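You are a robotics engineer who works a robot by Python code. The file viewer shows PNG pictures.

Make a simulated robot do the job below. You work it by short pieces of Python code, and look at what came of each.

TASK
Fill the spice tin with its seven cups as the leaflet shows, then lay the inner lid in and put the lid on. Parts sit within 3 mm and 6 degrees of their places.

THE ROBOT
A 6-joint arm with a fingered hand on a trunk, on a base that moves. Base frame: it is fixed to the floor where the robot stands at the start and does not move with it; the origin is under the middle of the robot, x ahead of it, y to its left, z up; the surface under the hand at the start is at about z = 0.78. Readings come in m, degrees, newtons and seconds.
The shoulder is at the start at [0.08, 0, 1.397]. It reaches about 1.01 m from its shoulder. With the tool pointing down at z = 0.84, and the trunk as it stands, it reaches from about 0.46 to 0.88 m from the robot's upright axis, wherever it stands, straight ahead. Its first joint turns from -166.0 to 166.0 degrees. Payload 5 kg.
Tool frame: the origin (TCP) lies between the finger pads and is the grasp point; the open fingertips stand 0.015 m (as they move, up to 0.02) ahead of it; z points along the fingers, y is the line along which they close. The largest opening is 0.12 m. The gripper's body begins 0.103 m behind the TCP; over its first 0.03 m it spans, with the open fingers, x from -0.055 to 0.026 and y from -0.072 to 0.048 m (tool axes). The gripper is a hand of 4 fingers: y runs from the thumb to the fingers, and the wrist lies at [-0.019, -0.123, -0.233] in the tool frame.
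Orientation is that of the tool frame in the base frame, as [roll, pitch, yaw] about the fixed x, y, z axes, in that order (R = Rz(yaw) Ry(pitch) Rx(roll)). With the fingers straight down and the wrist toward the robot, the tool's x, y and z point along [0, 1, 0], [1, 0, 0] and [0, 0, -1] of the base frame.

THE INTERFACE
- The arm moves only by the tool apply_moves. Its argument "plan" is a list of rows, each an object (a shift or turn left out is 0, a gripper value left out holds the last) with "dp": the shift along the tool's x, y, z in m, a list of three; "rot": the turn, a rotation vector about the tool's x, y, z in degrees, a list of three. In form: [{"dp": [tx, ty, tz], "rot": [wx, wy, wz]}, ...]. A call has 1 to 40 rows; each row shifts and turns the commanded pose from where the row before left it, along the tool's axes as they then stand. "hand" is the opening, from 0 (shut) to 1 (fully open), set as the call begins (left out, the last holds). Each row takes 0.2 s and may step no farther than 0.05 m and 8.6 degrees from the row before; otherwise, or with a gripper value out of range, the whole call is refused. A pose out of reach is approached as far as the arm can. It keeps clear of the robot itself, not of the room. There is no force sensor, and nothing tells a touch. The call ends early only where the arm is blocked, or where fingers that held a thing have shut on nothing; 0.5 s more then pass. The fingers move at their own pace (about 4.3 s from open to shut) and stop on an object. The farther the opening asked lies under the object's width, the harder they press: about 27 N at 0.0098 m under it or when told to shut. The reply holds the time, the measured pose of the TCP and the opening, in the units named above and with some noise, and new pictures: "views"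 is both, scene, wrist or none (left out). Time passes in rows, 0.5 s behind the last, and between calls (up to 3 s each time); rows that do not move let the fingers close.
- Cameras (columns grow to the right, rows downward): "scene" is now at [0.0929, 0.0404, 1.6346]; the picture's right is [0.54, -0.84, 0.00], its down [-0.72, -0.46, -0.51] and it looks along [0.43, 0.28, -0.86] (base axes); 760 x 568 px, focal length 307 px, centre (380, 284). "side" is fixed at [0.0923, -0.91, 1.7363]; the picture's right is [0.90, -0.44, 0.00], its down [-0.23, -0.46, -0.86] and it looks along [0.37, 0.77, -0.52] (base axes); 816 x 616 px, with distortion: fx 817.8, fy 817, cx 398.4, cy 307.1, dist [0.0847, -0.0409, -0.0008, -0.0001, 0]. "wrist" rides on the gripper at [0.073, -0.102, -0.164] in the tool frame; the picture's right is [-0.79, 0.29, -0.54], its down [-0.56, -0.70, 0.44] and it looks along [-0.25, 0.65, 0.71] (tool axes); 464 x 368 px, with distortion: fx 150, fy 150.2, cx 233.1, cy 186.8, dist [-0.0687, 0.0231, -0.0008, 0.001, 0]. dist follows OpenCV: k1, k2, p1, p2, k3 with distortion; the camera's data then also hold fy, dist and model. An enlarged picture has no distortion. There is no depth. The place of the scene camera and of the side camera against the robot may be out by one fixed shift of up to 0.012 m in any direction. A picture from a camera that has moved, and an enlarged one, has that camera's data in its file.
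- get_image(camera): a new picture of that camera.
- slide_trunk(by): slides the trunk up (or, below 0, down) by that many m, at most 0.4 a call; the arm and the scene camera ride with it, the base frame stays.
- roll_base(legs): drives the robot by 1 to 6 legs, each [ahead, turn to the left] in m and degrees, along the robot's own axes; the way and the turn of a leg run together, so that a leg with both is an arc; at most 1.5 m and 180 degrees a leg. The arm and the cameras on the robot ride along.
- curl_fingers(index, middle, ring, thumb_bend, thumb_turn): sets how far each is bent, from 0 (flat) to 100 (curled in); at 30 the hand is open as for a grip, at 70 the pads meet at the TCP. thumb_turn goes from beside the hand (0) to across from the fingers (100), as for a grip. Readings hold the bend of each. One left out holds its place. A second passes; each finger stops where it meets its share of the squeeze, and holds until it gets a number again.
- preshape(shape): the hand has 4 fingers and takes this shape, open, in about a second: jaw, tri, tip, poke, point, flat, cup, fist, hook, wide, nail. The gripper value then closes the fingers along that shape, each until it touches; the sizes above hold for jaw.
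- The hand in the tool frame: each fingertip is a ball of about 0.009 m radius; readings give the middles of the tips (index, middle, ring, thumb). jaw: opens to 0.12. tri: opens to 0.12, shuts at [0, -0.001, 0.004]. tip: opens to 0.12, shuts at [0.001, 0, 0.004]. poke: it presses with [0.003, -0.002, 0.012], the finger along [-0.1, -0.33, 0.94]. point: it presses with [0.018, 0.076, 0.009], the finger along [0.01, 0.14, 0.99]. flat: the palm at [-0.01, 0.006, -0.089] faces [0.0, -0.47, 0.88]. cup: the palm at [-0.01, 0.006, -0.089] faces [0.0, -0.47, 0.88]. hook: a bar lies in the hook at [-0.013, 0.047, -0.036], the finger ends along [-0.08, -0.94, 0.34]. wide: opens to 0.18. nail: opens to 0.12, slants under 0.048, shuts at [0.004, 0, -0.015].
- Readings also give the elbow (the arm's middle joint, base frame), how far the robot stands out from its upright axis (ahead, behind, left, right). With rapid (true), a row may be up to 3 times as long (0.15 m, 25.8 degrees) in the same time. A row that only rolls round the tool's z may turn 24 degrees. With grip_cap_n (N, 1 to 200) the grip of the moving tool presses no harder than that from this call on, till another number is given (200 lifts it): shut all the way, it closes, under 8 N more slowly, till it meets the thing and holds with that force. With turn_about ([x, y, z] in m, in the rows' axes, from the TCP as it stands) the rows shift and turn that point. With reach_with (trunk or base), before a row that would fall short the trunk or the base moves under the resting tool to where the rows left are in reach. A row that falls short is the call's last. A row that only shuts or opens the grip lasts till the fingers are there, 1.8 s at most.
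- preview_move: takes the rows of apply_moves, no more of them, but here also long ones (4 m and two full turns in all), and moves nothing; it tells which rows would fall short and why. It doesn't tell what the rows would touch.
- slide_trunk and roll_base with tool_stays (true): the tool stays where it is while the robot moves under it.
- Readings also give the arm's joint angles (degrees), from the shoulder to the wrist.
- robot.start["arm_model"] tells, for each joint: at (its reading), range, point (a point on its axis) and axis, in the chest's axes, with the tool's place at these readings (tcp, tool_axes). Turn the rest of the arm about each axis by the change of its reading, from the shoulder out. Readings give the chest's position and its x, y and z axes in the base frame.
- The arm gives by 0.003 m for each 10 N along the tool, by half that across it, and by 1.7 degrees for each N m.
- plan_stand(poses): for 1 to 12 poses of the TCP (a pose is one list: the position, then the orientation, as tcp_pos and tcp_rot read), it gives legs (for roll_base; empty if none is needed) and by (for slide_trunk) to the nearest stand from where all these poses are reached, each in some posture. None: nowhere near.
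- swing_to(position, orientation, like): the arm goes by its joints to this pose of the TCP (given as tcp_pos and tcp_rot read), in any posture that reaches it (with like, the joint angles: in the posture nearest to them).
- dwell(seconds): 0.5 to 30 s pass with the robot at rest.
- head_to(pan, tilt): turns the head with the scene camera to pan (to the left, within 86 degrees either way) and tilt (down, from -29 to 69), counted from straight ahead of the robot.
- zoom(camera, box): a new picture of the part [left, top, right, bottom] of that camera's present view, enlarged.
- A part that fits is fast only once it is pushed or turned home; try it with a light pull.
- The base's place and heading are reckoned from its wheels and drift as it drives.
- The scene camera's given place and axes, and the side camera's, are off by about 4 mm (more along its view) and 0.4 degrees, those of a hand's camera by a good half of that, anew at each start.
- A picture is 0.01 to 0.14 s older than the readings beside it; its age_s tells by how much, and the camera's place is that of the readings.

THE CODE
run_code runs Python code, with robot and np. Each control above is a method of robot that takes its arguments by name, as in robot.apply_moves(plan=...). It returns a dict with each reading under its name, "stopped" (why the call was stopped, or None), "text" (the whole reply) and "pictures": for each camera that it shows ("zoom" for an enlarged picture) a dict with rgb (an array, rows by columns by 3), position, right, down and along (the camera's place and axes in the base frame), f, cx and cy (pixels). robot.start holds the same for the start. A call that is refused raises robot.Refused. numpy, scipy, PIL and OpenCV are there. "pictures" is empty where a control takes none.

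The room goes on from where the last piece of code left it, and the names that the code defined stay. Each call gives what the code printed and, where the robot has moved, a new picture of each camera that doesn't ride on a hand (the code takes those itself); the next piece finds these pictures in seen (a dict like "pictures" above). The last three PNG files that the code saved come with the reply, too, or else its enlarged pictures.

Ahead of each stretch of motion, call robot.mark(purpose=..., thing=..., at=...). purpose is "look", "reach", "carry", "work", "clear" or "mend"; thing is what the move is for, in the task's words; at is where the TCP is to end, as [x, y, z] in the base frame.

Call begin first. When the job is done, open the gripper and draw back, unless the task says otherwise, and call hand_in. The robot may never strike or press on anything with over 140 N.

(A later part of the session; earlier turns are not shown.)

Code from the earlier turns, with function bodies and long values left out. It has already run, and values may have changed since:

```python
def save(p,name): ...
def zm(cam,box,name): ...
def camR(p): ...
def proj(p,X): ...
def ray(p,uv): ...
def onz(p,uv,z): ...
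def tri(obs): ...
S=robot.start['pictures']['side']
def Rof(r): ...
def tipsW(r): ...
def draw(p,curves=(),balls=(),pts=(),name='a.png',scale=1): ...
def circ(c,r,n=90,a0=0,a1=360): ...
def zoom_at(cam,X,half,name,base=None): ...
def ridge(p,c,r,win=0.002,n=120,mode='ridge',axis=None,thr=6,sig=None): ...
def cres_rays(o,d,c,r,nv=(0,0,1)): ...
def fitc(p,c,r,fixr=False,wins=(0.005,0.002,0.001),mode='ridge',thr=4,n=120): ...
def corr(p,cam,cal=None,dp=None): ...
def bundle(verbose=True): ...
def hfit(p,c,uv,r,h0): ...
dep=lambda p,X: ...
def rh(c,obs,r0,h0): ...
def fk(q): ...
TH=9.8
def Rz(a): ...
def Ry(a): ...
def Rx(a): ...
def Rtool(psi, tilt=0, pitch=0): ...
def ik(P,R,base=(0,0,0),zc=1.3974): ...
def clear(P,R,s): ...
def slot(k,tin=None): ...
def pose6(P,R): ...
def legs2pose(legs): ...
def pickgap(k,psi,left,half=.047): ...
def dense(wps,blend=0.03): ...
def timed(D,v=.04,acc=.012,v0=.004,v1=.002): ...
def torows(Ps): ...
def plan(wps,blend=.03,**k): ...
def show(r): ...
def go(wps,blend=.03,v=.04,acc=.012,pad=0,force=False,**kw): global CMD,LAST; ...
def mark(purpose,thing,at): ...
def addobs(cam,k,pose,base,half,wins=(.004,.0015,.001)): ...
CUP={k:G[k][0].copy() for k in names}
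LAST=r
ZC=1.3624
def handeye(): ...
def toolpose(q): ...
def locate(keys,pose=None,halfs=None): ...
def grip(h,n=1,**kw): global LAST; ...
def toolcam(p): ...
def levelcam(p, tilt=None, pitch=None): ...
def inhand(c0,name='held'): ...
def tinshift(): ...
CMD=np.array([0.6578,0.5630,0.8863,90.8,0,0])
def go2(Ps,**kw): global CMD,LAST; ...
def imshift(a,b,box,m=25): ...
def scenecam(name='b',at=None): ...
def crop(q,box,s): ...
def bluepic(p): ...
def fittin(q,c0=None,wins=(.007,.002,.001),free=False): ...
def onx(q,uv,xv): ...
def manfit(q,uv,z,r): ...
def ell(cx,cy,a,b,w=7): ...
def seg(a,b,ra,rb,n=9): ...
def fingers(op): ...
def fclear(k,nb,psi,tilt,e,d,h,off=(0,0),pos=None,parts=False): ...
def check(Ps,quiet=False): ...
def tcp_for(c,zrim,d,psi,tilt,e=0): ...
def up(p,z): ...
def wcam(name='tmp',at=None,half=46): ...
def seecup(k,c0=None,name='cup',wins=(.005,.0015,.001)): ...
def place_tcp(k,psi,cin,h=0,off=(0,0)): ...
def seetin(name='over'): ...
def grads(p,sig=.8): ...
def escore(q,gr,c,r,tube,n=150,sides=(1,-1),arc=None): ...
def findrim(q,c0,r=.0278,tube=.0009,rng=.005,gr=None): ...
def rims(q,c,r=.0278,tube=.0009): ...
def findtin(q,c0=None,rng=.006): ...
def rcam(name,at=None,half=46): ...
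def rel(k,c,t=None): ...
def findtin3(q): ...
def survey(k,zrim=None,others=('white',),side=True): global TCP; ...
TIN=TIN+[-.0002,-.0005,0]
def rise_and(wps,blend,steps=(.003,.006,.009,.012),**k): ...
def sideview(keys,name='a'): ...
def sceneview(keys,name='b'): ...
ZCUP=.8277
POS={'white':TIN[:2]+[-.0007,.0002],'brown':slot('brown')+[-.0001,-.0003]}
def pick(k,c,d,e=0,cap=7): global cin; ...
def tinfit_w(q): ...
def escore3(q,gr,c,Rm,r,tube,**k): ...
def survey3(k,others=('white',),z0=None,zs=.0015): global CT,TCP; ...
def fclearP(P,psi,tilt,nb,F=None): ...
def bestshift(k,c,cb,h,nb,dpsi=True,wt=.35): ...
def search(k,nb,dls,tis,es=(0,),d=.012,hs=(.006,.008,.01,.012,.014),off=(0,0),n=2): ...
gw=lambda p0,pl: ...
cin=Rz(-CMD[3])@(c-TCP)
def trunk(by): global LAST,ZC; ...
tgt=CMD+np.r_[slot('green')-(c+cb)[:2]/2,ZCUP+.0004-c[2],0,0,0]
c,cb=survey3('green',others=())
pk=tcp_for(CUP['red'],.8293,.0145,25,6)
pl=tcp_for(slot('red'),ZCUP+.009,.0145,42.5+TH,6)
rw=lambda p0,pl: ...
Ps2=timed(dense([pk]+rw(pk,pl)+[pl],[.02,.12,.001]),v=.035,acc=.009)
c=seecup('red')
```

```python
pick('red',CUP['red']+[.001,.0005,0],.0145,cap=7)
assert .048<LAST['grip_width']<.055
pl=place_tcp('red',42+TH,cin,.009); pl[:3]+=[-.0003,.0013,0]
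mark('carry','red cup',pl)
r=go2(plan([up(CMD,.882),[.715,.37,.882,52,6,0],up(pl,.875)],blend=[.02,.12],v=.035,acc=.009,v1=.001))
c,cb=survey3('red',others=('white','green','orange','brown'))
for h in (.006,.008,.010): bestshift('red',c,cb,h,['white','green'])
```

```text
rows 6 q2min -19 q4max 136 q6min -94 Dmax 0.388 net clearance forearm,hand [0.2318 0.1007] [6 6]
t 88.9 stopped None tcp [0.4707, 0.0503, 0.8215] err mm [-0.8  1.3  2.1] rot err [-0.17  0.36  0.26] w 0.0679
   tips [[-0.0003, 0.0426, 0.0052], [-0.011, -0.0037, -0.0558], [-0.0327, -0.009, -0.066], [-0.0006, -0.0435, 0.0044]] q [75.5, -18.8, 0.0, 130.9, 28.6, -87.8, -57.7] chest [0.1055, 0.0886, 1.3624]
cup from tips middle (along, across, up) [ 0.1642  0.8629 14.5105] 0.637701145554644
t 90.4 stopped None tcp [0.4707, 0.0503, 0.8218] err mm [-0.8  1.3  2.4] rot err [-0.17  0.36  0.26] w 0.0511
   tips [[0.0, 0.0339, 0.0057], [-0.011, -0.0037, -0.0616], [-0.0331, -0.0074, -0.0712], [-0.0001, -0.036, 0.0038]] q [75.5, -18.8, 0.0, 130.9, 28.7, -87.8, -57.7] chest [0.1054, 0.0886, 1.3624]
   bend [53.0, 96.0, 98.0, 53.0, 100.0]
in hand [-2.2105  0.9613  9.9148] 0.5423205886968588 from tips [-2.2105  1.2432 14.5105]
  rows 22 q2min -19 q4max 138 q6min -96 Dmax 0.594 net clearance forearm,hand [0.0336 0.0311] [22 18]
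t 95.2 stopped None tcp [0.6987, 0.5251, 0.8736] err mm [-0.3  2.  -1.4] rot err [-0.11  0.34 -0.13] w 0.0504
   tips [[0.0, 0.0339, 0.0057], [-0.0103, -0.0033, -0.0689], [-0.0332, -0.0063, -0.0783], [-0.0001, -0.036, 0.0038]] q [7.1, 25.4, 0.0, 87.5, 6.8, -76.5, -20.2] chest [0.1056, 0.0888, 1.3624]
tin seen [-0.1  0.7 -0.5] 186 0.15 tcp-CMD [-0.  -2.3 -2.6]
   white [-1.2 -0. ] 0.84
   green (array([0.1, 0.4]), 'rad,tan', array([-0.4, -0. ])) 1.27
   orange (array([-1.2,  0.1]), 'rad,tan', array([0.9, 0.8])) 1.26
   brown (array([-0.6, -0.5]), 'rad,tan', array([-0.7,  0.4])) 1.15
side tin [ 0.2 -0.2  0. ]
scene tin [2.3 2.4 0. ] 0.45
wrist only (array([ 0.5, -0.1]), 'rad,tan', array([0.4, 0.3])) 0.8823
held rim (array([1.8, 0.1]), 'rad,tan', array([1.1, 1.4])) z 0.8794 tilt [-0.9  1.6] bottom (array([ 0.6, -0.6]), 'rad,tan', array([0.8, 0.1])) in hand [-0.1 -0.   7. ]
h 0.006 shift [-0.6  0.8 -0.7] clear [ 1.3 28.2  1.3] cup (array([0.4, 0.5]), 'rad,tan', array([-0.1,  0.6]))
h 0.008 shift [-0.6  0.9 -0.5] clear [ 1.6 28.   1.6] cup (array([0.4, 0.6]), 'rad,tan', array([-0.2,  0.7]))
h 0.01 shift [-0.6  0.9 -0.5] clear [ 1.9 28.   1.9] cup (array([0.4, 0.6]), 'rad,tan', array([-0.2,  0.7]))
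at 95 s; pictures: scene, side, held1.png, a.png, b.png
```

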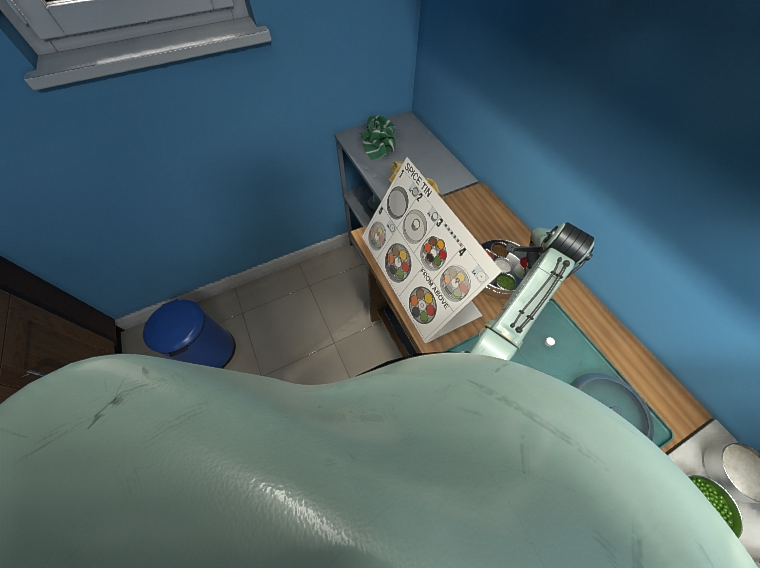

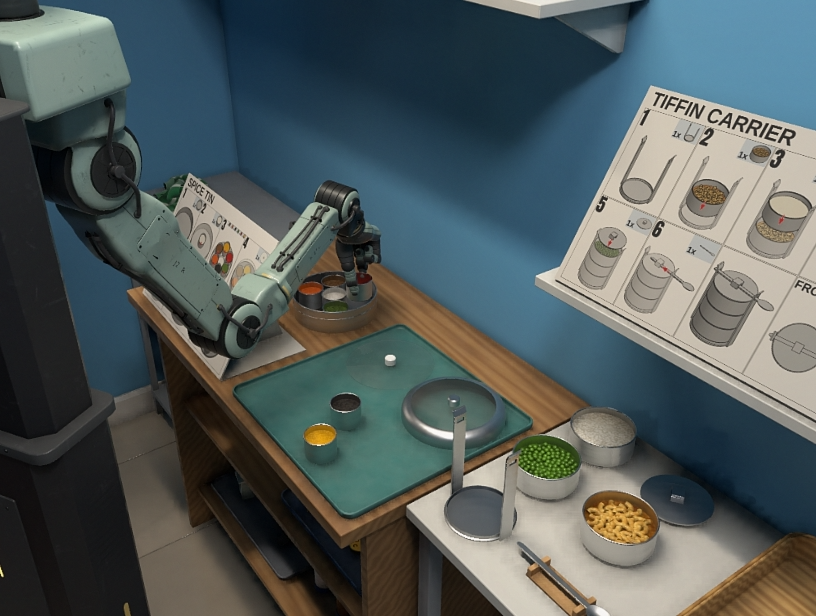

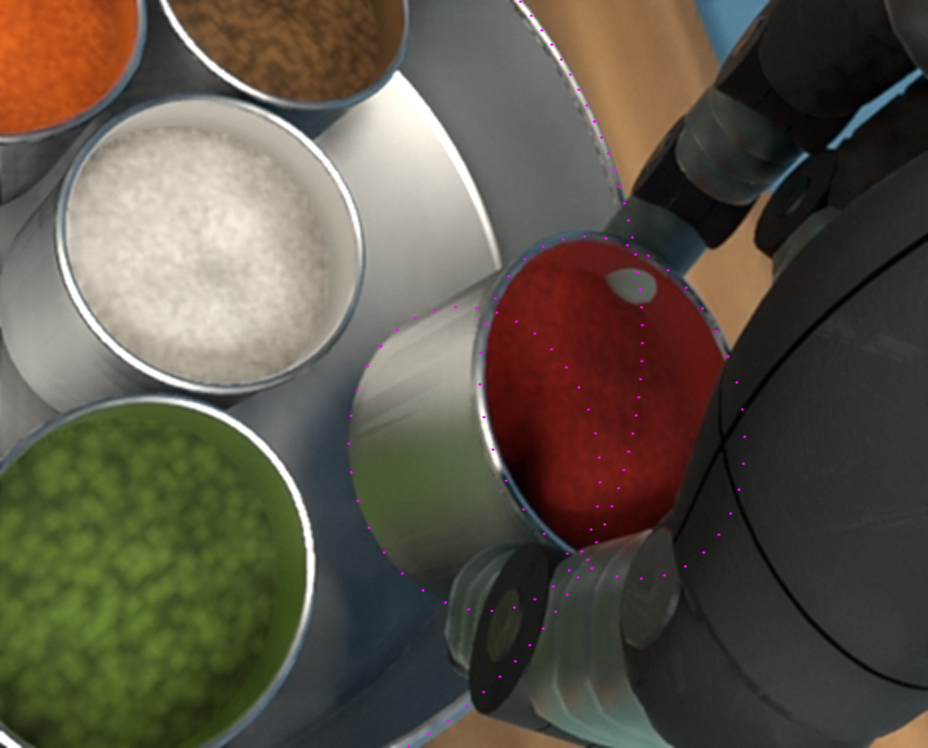

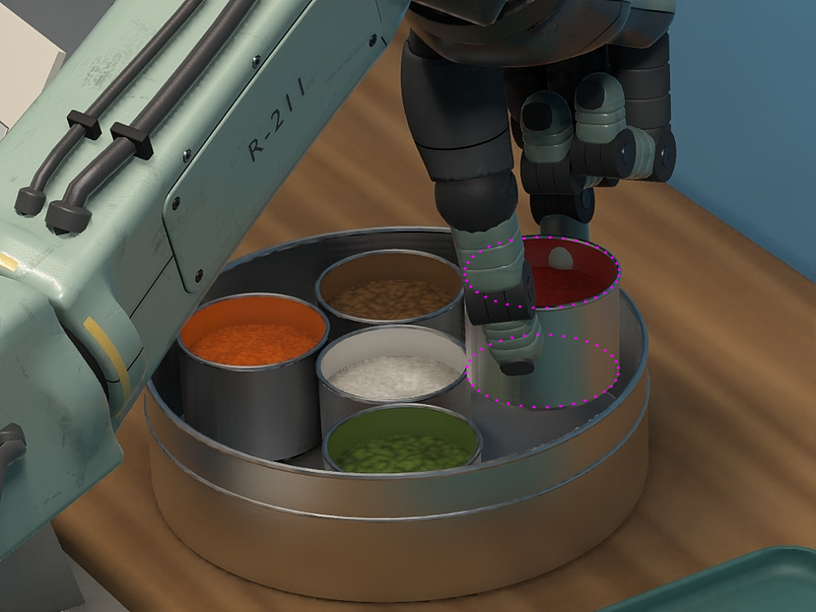

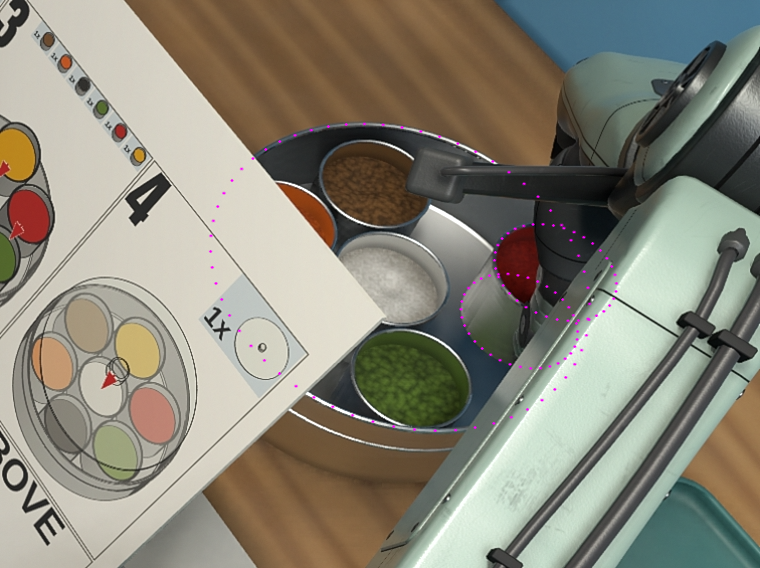

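```python
POS['green']=slot('green')+[.0003,.0005]; POS['white']=TIN[:2]+[-.0009,.0002]
cin=Rz(-CMD[3])@(c-TCP)
for h in (0,.002): bestshift('red',c,cb,h,['white','green'])
d=bestshift('red',c,cb,.004,['white','green'])
tgt=CMD+d+[0,0,.008,0,0,0]
r=go2(plan([up(tgt,CMD[2]-.002),tgt],blend=.001,v=.012,acc=.004,v0=.002,v1=.001))
c,cb=survey3('red',others=('white','green'))
for h in (0,.002,.004,.006): bestshift('red',c,cb,h,['white','green'])
```

```text
h 0 shift [-0.6  0.8 -0.8] clear [ 0.3 28.4  0.3] cup (array([0.4, 0.4]), 'rad,tan', array([-0.1,  0.6]))
h 0.002 shift [-0.6  0.8 -0.7] clear [ 0.6 28.3  0.6] cup (array([0.4, 0.5]), 'rad,tan', array([-0.1,  0.6]))
h 0.004 shift [-0.6  0.8 -0.7] clear [ 0.9 28.4  0.9] cup (array([0.4, 0.4]), 'rad,tan', array([-0.1,  0.6]))
  rows 7 q2min 24 q4max 88 q6min -76 Dmax 0.611 net clearance forearm,hand [0.0279 0.0331] [6 1]
t 96.8 stopped None tcp [0.6988, 0.5233, 0.8352] err mm [ 0.4 -0.6 -0.1] rot err [-0.17  0.27  0.06] w 0.0504
   tips [[0.0, 0.0339, 0.0057], [-0.0103, -0.0033, -0.0689], [-0.0332, -0.0063, -0.0783], [-0.0001, -0.036, 0.0038]] q [6.9, 24.1, 0.0, 83.1, 6.6, -70.7, -20.2] chest [0.1057, 0.0887, 1.3624]
tin seen [1.5 0.2 0.7] 195 0.13 tcp-CMD [-0.2 -2.6 -0.5]
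   white [-0.9  0.1] 0.87
   green (array([0.1, 0.4]), 'rad,tan', array([-0.4, -0. ])) 1.27
side tin [ 0.2 -0.1  0. ]
scene tin [2.3 2.4 0. ] 0.49
wrist only (array([1.5, 0.7]), 'rad,tan', array([0.4, 1.6])) 0.8418
held rim (array([0.9, 0.5]), 'rad,tan', array([0.2, 1. ])) z 0.8419 tilt [-0.7  1.3] bottom (array([-0.1, -0. ]), 'rad,tan', array([-0. , -0.1])) in hand [-0.2  0.1  7.1]
h 0 shift [ 0.2  0.3 -0.2] clear [ 0.3 28.5  0.3] cup (array([0.4, 0.4]), 'rad,tan', array([-0.1,  0.6]))
h 0.002 shift [ 0.2  0.3 -0.1] clear [ 0.6 28.4  0.6] cup (array([0.4, 0.4]), 'rad,tan', array([-0.1,  0.6]))
h 0.004 shift [ 0.2  0.3 -0.1] clear [ 0.9 28.5  0.9] cup (array([0.4, 0.4]), 'rad,tan', array([-0.1,  0.6]))
h 0.006 shift [ 0.2  0.3 -0.1] clear [ 1.2 28.5  1.2] cup (array([0.4, 0.4]), 'rad,tan', array([-0.1,  0.6]))
at 97 s; pictures: scene, side, held1.png, a.png, b.png
```

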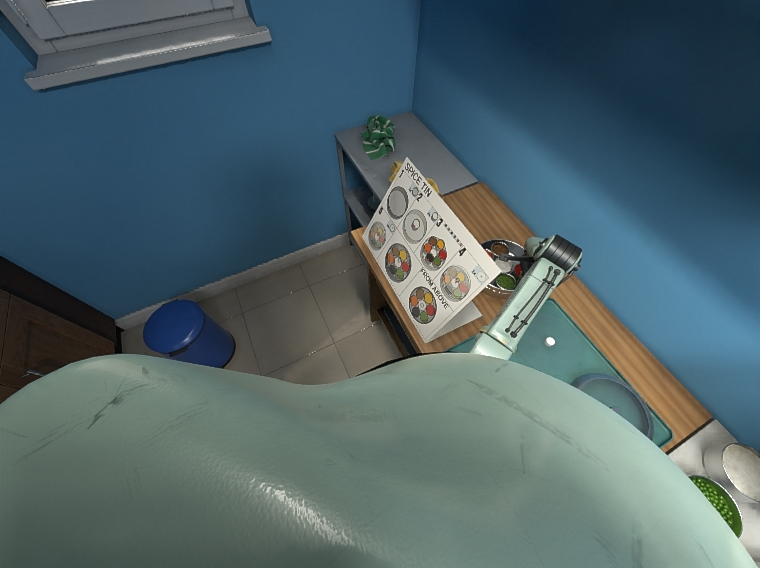

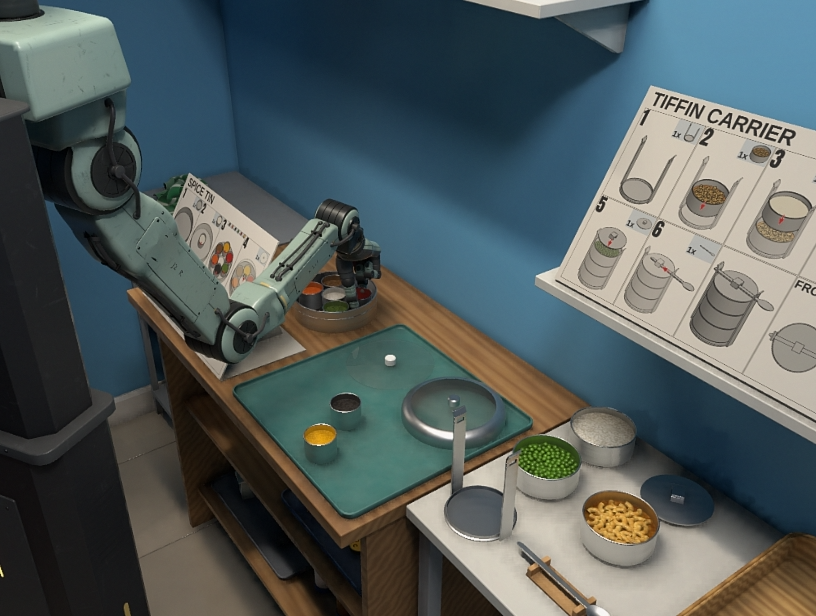

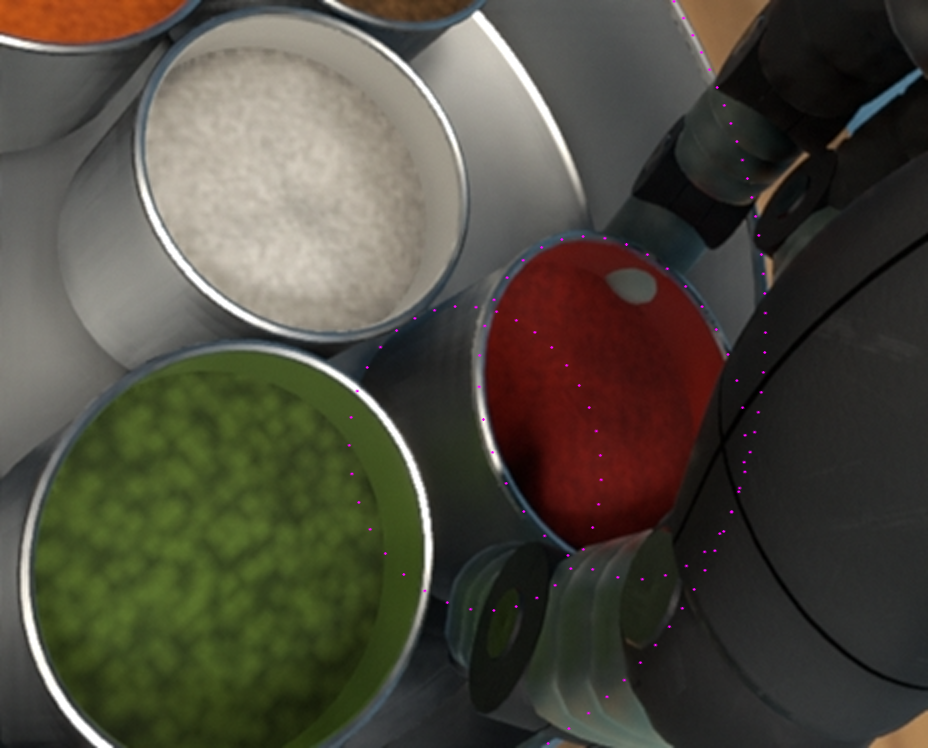

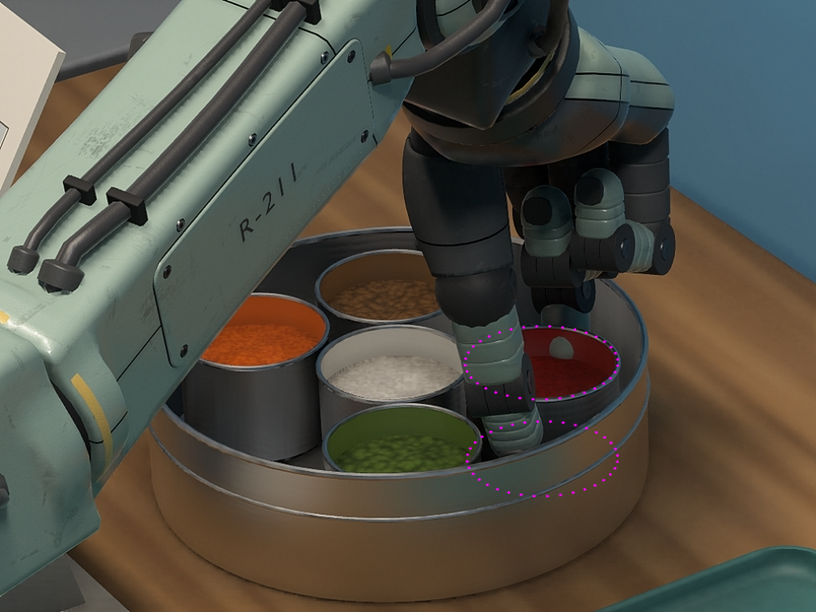

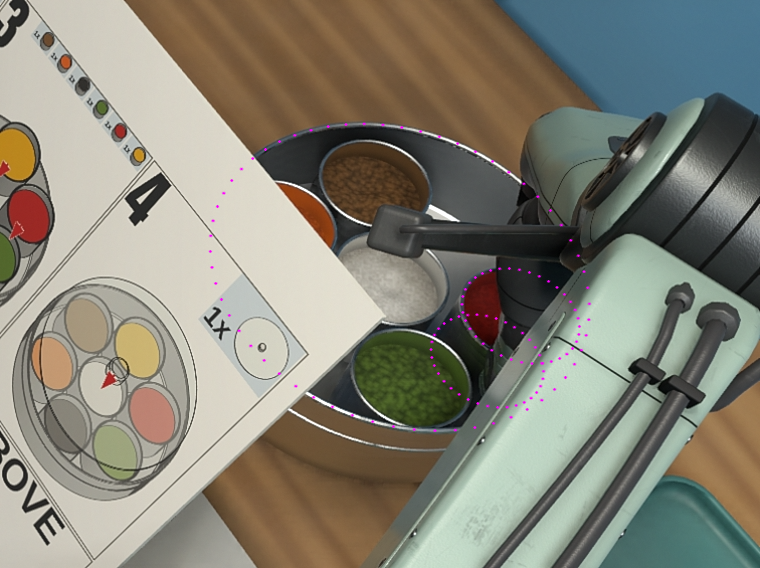

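```python
d=bestshift('red',c,cb,.0045,['white','green'])
r=go2(plan([CMD+d],v=.004,acc=.003,v0=.002,v1=.001))
mark('clear','red cup',up(CMD,.87))
r=grip(.0575/.12)
c,cb=survey3('red',others=('white','green','brown','orange'),z0=ZCUP,zs=.0005)
POS['red']=c[:2].copy(); POS['brown']=slot('brown')+[-.0003,-.0004]
search('yellow',['white','brown','red'],np.arange(-3,4,1),(10,15,20),es=(-.006,-.007,-.008,-.009),d=.0145,hs=(.01,.012,.014,.016,.02))
search('yellow',['white','brown','red'],np.arange(-3,4,1),(0,10),es=(0,),d=.0115,hs=(.018,.02,.022,.024))
```

```text
h 0.0045 shift [ 0.2  0.2 -0.2] clear [ 0.9 28.5  0.9] cup (array([0.4, 0.3]), 'rad,tan', array([0. , 0.5]))
  rows 4 q2min 24 q4max 83 q6min -70 Dmax 0.616 net clearance forearm,hand [0.028  0.0439] [0 0]
t 97.9 stopped None tcp [0.6984, 0.5245, 0.8248] err mm [-0.2  0.4 -0.9] rot err [-0.17  0.27  0.25] w 0.0504
   tips [[0.0, 0.0339, 0.0057], [-0.0103, -0.0033, -0.0689], [-0.0332, -0.0063, -0.0783], [-0.0001, -0.036, 0.0038]] q [6.8, 23.9, 0.0, 81.6, 6.6, -69.0, -20.4] chest [0.1057, 0.0887, 1.3624]
t 99.4 stopped None tcp [0.6985, 0.5245, 0.8252] err mm [-0.1  0.4 -0.5] rot err [-0.17  0.27  0.25] w 0.0571
   tips [[-0.0006, 0.0366, 0.0049], [-0.0105, -0.0032, -0.0572], [-0.0328, -0.009, -0.0672], [0.0004, -0.0391, 0.0034]] q [6.8, 23.9, 0.0, 81.7, 6.6, -69.0, -20.4] chest [0.1056, 0.0887, 1.3624]
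   bend [50.0, 94.0, 96.0, 51.0, 100.0]
tin seen [ 0.6  0.2 -0.7] 177 0.14 tcp-CMD [ 0.2 -2.3 -0.5]
   white [-1.   0.4] 0.88
   green (array([0.3, 0.5]), 'rad,tan', array([-0.6,  0.1])) 1.29
   brown (array([-0.2, -0.1]), 'rad,tan', array([-0.2,  0.1])) 1.18
   orange (array([-0.9,  0.6]), 'rad,tan', array([1. , 0.3])) 1.3
side tin [ 0.2 -0.1  0. ]
scene tin [2.  2.7 0. ] 0.45
wrist only (array([2.1, 0.9]), 'rad,tan', array([0.6, 2.2])) 0.8277
held rim (array([1.7, 0.9]), 'rad,tan', array([0.4, 1.9])) z 0.828 tilt [-0.2  0.4] bottom (array([1.5, 0.8]), 'rad,tan', array([0.3, 1.6])) in hand [-0.1 -0.3  2.9]
yellow ['white', 'brown', 'red']
  h 0.01 [(0.1, 92.0, 10, -9.0, [0.1, 39.9, 0.3, 0.1], 0.058, -80), (-0.4, 93.0, 10, -9.0, [-0.4, 39.4, -0.4, 0.8], 0.059, -80)]
  h 0.012 [(0.2, 92.0, 10, -9.0, [0.2, 39.9, 1.0, 0.6], 0.058, -80), (0.0, 92.0, 15, -9.0, [0.8, 39.9, 0.4, 0.0], 0.053, -78)]
  h 0.014 [(0.7, 92.0, 15, -9.0, [0.8, 39.9, 1.3, 0.7], 0.053, -78), (0.3, 92.0, 20, -9.0, [0.8, 39.8, 0.8, 0.3], 0.049, -76)]
  h 0.016 [(1.0, 91.0, 10, -9.0, [1.0, 40.4, 3.1, 1.0], 0.057, -80), (0.8, 92.0, 20, -9.0, [0.8, 39.9, 1.8, 1.1], 0.049, -76)]
  h 0.02 [(1.7, 93.0, 15, -7.0, [1.9, 37.8, 1.7, 1.7], 0.054, -79), (1.7, 93.0, 10, -7.0, [1.8, 37.8, 1.7, 1.7], 0.059, -81)]
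yellow ['white', 'brown', 'red']
  h 0.018 [(-2.5, 93.0, 10, 0.0, [7.5, 31.7, -2.4, -2.5], 0.057, -81), (-2.5, 93.0, 0, 0.0, [7.0, 31.6, -2.5, -2.4], 0.074, -83)]
  h 0.02 [(-0.7, 93.0, 10, 0.0, [7.7, 32.0, -0.6, -0.7], 0.057, -81), (-0.7, 93.0, 0, 0.0, [7.4, 31.9, -0.7, -0.6], 0.074, -83)]
  h 0.022 [(1.2, 93.0, 10, 0.0, [7.9, 32.4, 1.3, 1.2], 0.057, -81), (1.2, 93.0, 0, 0.0, [7.8, 32.3, 1.2, 1.2], 0.074, -83)]
  h 0.024 [(3.1, 93.0, 10, 0.0, [8.3, 32.9, 3.2, 3.1], 0.057, -81), (3.1, 93.0, 0, 0.0, [8.2, 32.8, 3.1, 3.1], 0.074, -83)]
at 99 s; pictures: scene, side, held1.png, a.png, b.png
```

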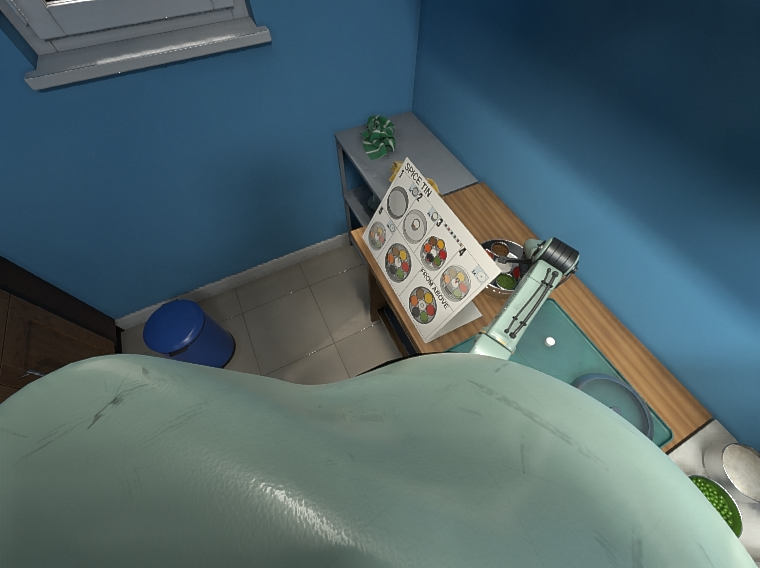

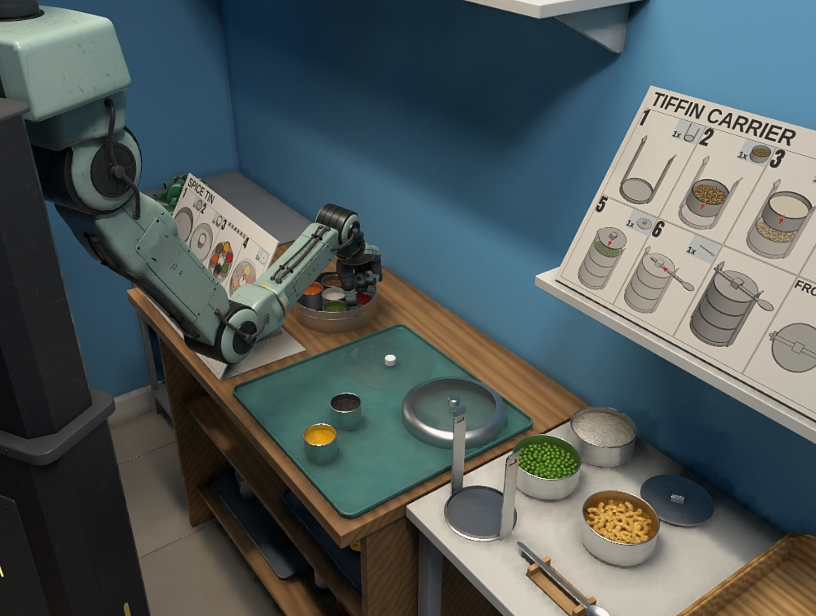

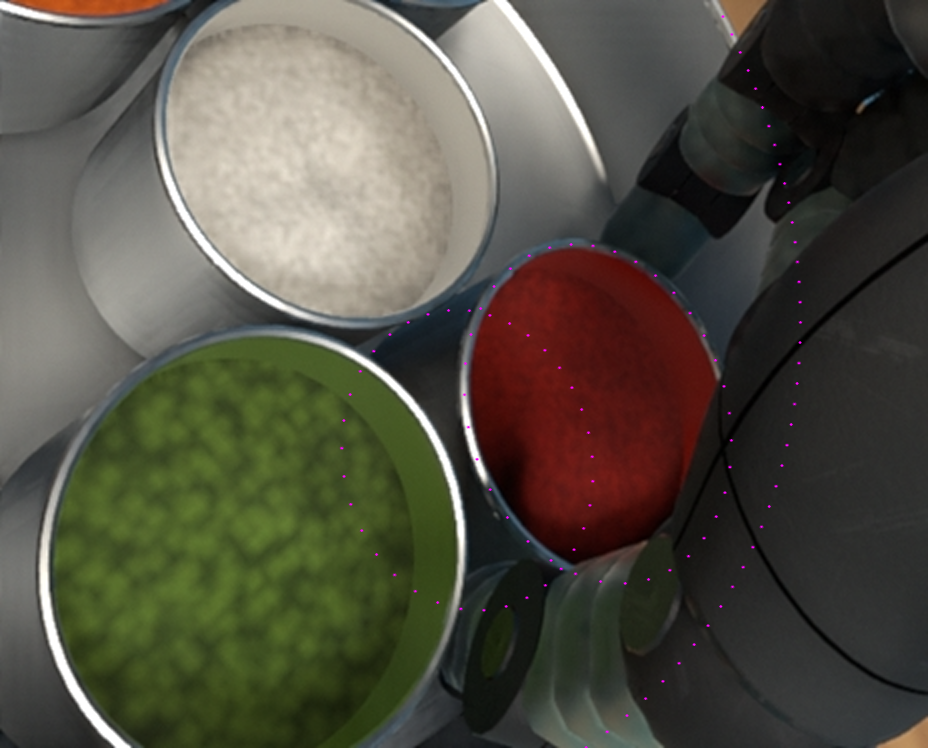

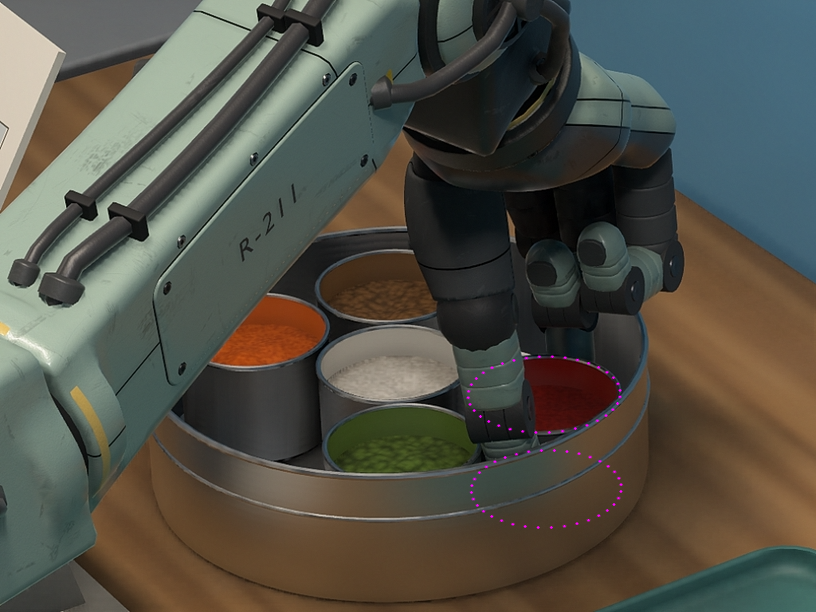

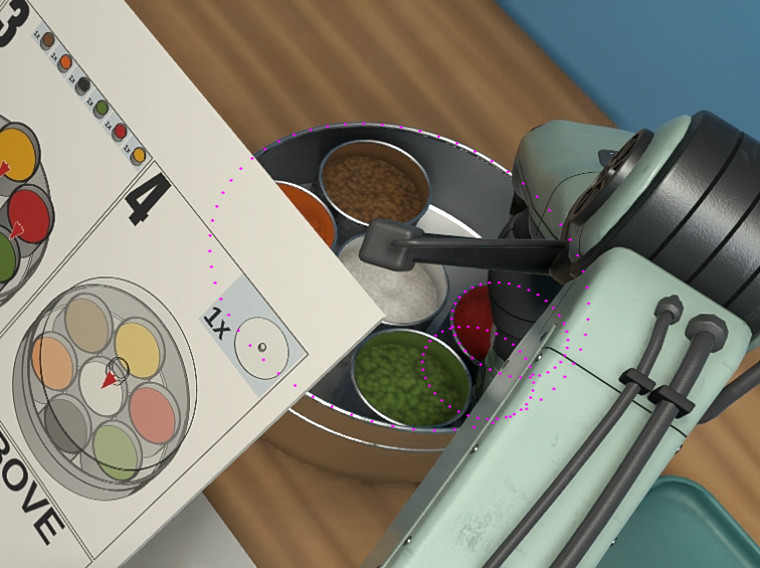

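```python
for psi in (20,30,40,50,55,60,65):
    p_=tcp_for(CUP['yellow'],.8293,.014,psi,10,-.0085); F=fingers(7); X=p_[:3]+F[:,:3]@Rtool(psi,10).T; dr=np.linalg.norm(X[:,:2]-CUP['black'][:2],axis=1)-.0285; dz=X[:,2]-.83
    print(psi,round((np.where(dz>0,np.hypot(np.maximum(dr,0),dz),dr)-F[:,3]).min()*1000,1),end=''); check([p_,up(p_,.875)])
pk=tcp_for(CUP['yellow'],.8293,.014,55,10,-.0085)
mark('reach','yellow cup',pk)
Ps=rise_and([up(CMD,.872),[.71,.38,.876,53,7],up(pk,.862)],[.012,.12])
r=go2(Ps)
c=seecup('yellow'); P,R,x,_=locate(['yellow','black'])
sideview(['white','brown','orange','green','red']); sceneview(['white','brown','orange','green','red'])
```

```text
20 16.9  rows 1 q2min -30 q4max 145 q6min -82 Dmax 0.353 net clearance forearm,hand [0.2853 0.1692] [0 0]
30 11.0  rows 1 q2min -27 q4max 144 q6min -87 Dmax 0.359 net clearance forearm,hand [0.2708 0.1753] [0 0]
40 7.6  rows 1 q2min -25 q4max 142 q6min -93 Dmax 0.368 net clearance forearm,hand [0.2547 0.1826] [0 0]
50 7.1  rows 1 q2min -22 q4max 140 q6min -100 Dmax 0.378 net clearance forearm,hand [0.2371 0.1807] [0 0]
55 8.1  rows 1 q2min -20 q4max 139 q6min -103 Dmax 0.385 net clearance forearm,hand [0.228  0.1768] [0 0]
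60 9.9  rows 1 q2min -18 q4max 137 q6min -106 Dmax 0.391 net clearance forearm,hand [0.2185 0.1731] [0 0]
65 12.4  rows 1 q2min -17 q4max 136 q6min -109 Dmax 0.398 net clearance forearm,hand [0.209  0.1697] [0 0]
  rows 20 q2min -18 q4max 137 q6min -101 Dmax 0.616 net clearance forearm,hand [0.0276 0.0303] [2 6]
t 103.9 stopped None tcp [0.4595, 0.1224, 0.8623] err mm [ 0.8 -0.8  0.3] rot err [-0.24  0.17  0.35] w 0.0572
   tips [[-0.0006, 0.0366, 0.0049], [-0.0112, -0.004, -0.0571], [-0.0327, -0.0076, -0.0652], [0.0004, -0.0391, 0.0034]] q [67.0, -17.4, 0.0, 137.0, 35.9, -101.7, -72.5] chest [0.1057, 0.0885, 1.3624]
yellow seen minus map [0.3307 2.3418 0.    ] 127 0.2
   yellow [2.4 2.3 0. ] 95 0.00029
   black [2.4 2.2 0. ] 62 0.00011
cam corr [-2.299  -2.129   0.0786] [-0.0695 -0.0079  0.0425] 
true tcp [0.4582 0.121  0.8628] minus CMD [-0.5068 -2.2134  0.7933] rot [-0.3194  0.1845  0.2924]
side: tin [0.2 0.  0. ] 0.91
    white [-0.9  0.7] 0.99
    brown (array([-0.2,  0.3]), 'rad,tan', array([0.3, 0.3])) 0.97
    orange (array([-0.9,  0.8]), 'rad,tan', array([1.2, 0.1])) 1.05
    green (array([0.1, 1.1]), 'rad,tan', array([-1.1, -0.2])) 0.74
    red (array([1.6, 1.6]), 'rad,tan', array([-0.2,  2.3])) 0.96
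scene: tin [1.9 2.6 0. ] 0.71
    white [-0.6 -0. ] 0.63
    brown (array([-0.2, -0.8]), 'rad,tan', array([-0.8, -0.1])) 1.24
    orange (array([-0.8, -0. ]), 'rad,tan', array([0.5, 0.6])) 0.45
    green (array([0.5, 0.4]), 'rad,tan', array([-0.6,  0.3])) 1.16
    red (array([1.9, 0.9]), 'rad,tan', array([0.5, 2. ])) 1.32
at 104 s; pictures: scene, side, tmp.png, a.png, b.png
```

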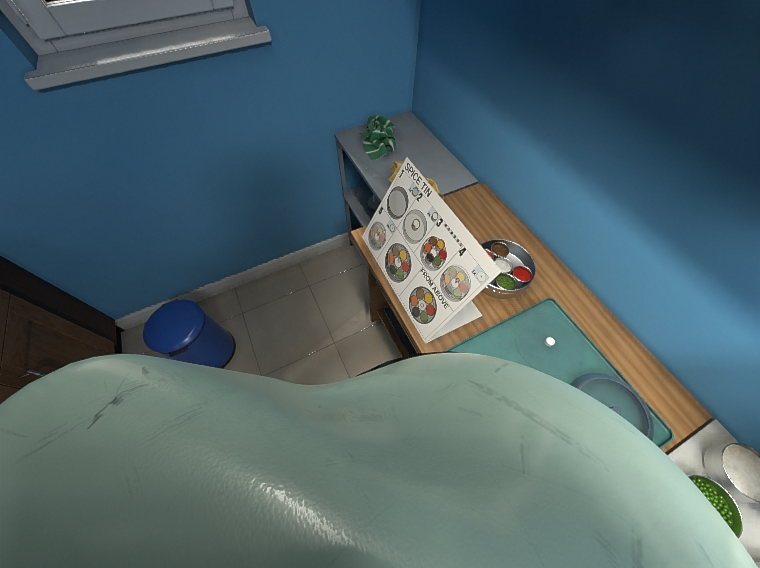

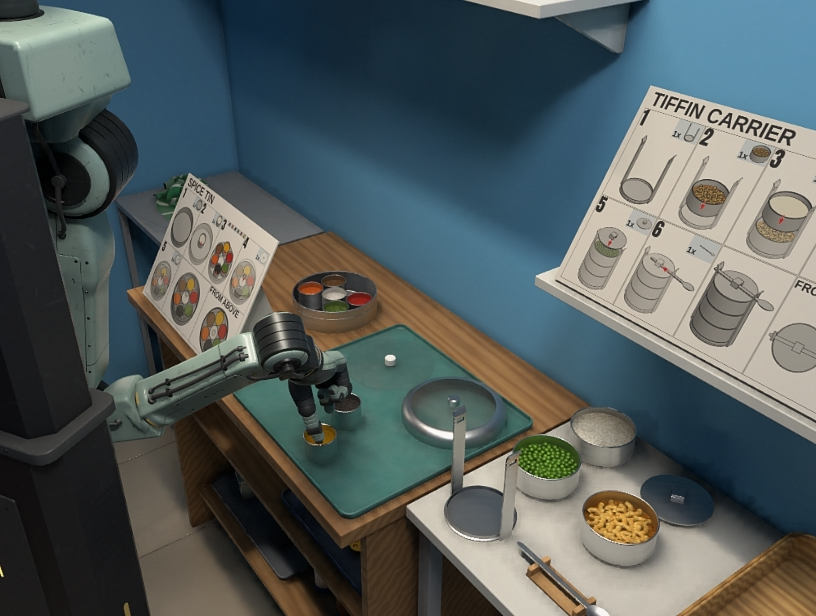

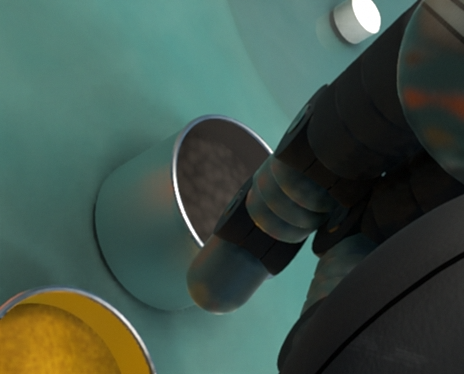

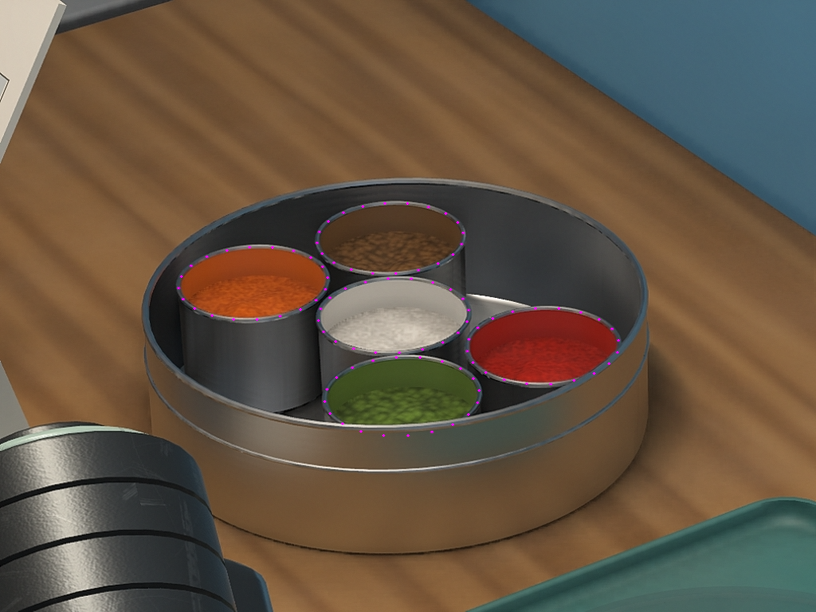

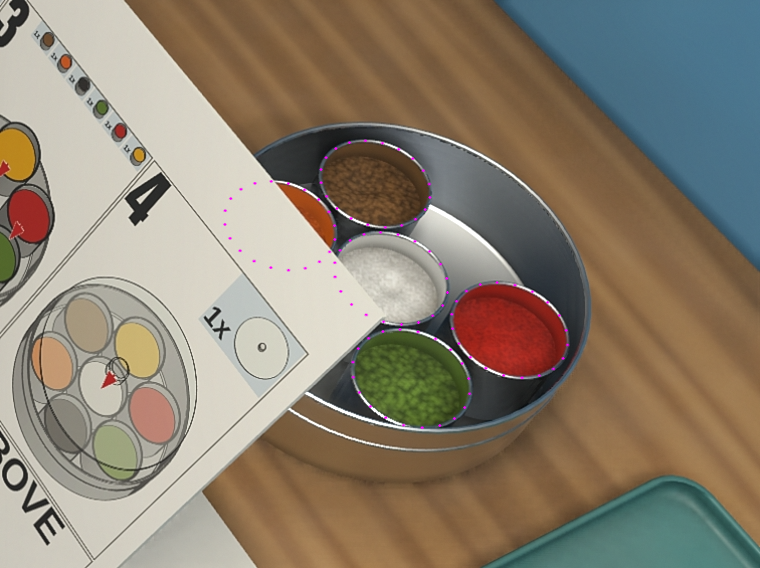

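```python
POS['red']=slot('red')+[.0017,.0011]
CMD[:3]+=[-.0005,-.0021,.0008]
pick('yellow',CUP['yellow'],.014,e=-.0082,cap=7)
print(LAST['grip_width'])
assert .045<LAST['grip_width']<.055
pl=place_tcp('yellow',92+TH,cin,.012)
mark('carry','yellow cup',pl)
r=go2(plan([up(CMD,CMD[2]+.008)],v=.004,v0=.003))
q=wcam('held1'); c0=CMD[:3]+Rz(CMD[3])@cin; draw(q,curves=[rims(q,c0),circ(c0-[0,0,.0403],.0277,40)],name='held1.png',scale=2)
qs=corr(zoom_at('side',CUP['yellow'],51,'a',S),'side'); draw(qs,curves=[circ(c0,.0278,30),circ(c0-[0,0,.0403],.0277,30)],name='a.png')
```

```text
rows 7 q2min -20 q4max 137 q6min -101 Dmax 0.384 net clearance forearm,hand [0.2282 0.176 ] [7 1]
t 105.6 stopped None tcp [0.4607, 0.1269, 0.8194] err mm [ 2.   3.3 -0.5] rot err [-0.19  0.25  0.15] w 0.0678
   tips [[0.0003, 0.0433, 0.0053], [-0.0112, -0.004, -0.0571], [-0.0327, -0.0076, -0.0652], [-0.0002, -0.0437, 0.0037]] q [66.1, -19.9, 0.0, 131.3, 34.9, -94.6, -76.7] chest [0.1055, 0.0886, 1.3624]
cup from tips middle (along, across, up) [-0.5465  7.492  14.0105] 0.7582052095597505
t 107.1 stopped None tcp [0.4606, 0.1269, 0.8196] err mm [ 1.9  3.3 -0.3] rot err [-0.13  0.33  0.15] w 0.0515
   tips [[0.0001, 0.0342, 0.005], [-0.0112, -0.0034, -0.0609], [-0.0338, -0.0084, -0.0704], [-0.0006, -0.0365, 0.0034]] q [66.1, -19.9, 0.0, 131.3, 34.9, -94.6, -76.7] chest [0.1055, 0.0886, 1.3624]
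   bend [53.0, 97.0, 98.0, 52.0, 100.0]
in hand [0.1853 7.4674 9.4457] 0.6794287987882104 from tips [ 0.1853  8.0692 14.0105]
0.0515
  rows 3 q2min -20 q4max 132 q6min -96 Dmax 0.384 net clearance forearm,hand [0.2282 0.1771] [0 2]
t 108.1 stopped None tcp [0.4588, 0.1261, 0.8284] err mm [0.1 2.5 0.5] rot err [-0.21  0.39  0.23] w 0.0509
   tips [[-0.0002, 0.0327, 0.0049], [-0.0109, -0.0028, -0.0695], [-0.0328, -0.0063, -0.0773], [-0.0006, -0.0365, 0.0034]] q [66.1, -19.6, 0.0, 132.5, 35.0, -95.8, -75.8] chest [0.1056, 0.0886, 1.3624]
at 108 s; pictures: scene, side, held0.png, held1.png, a.png
```

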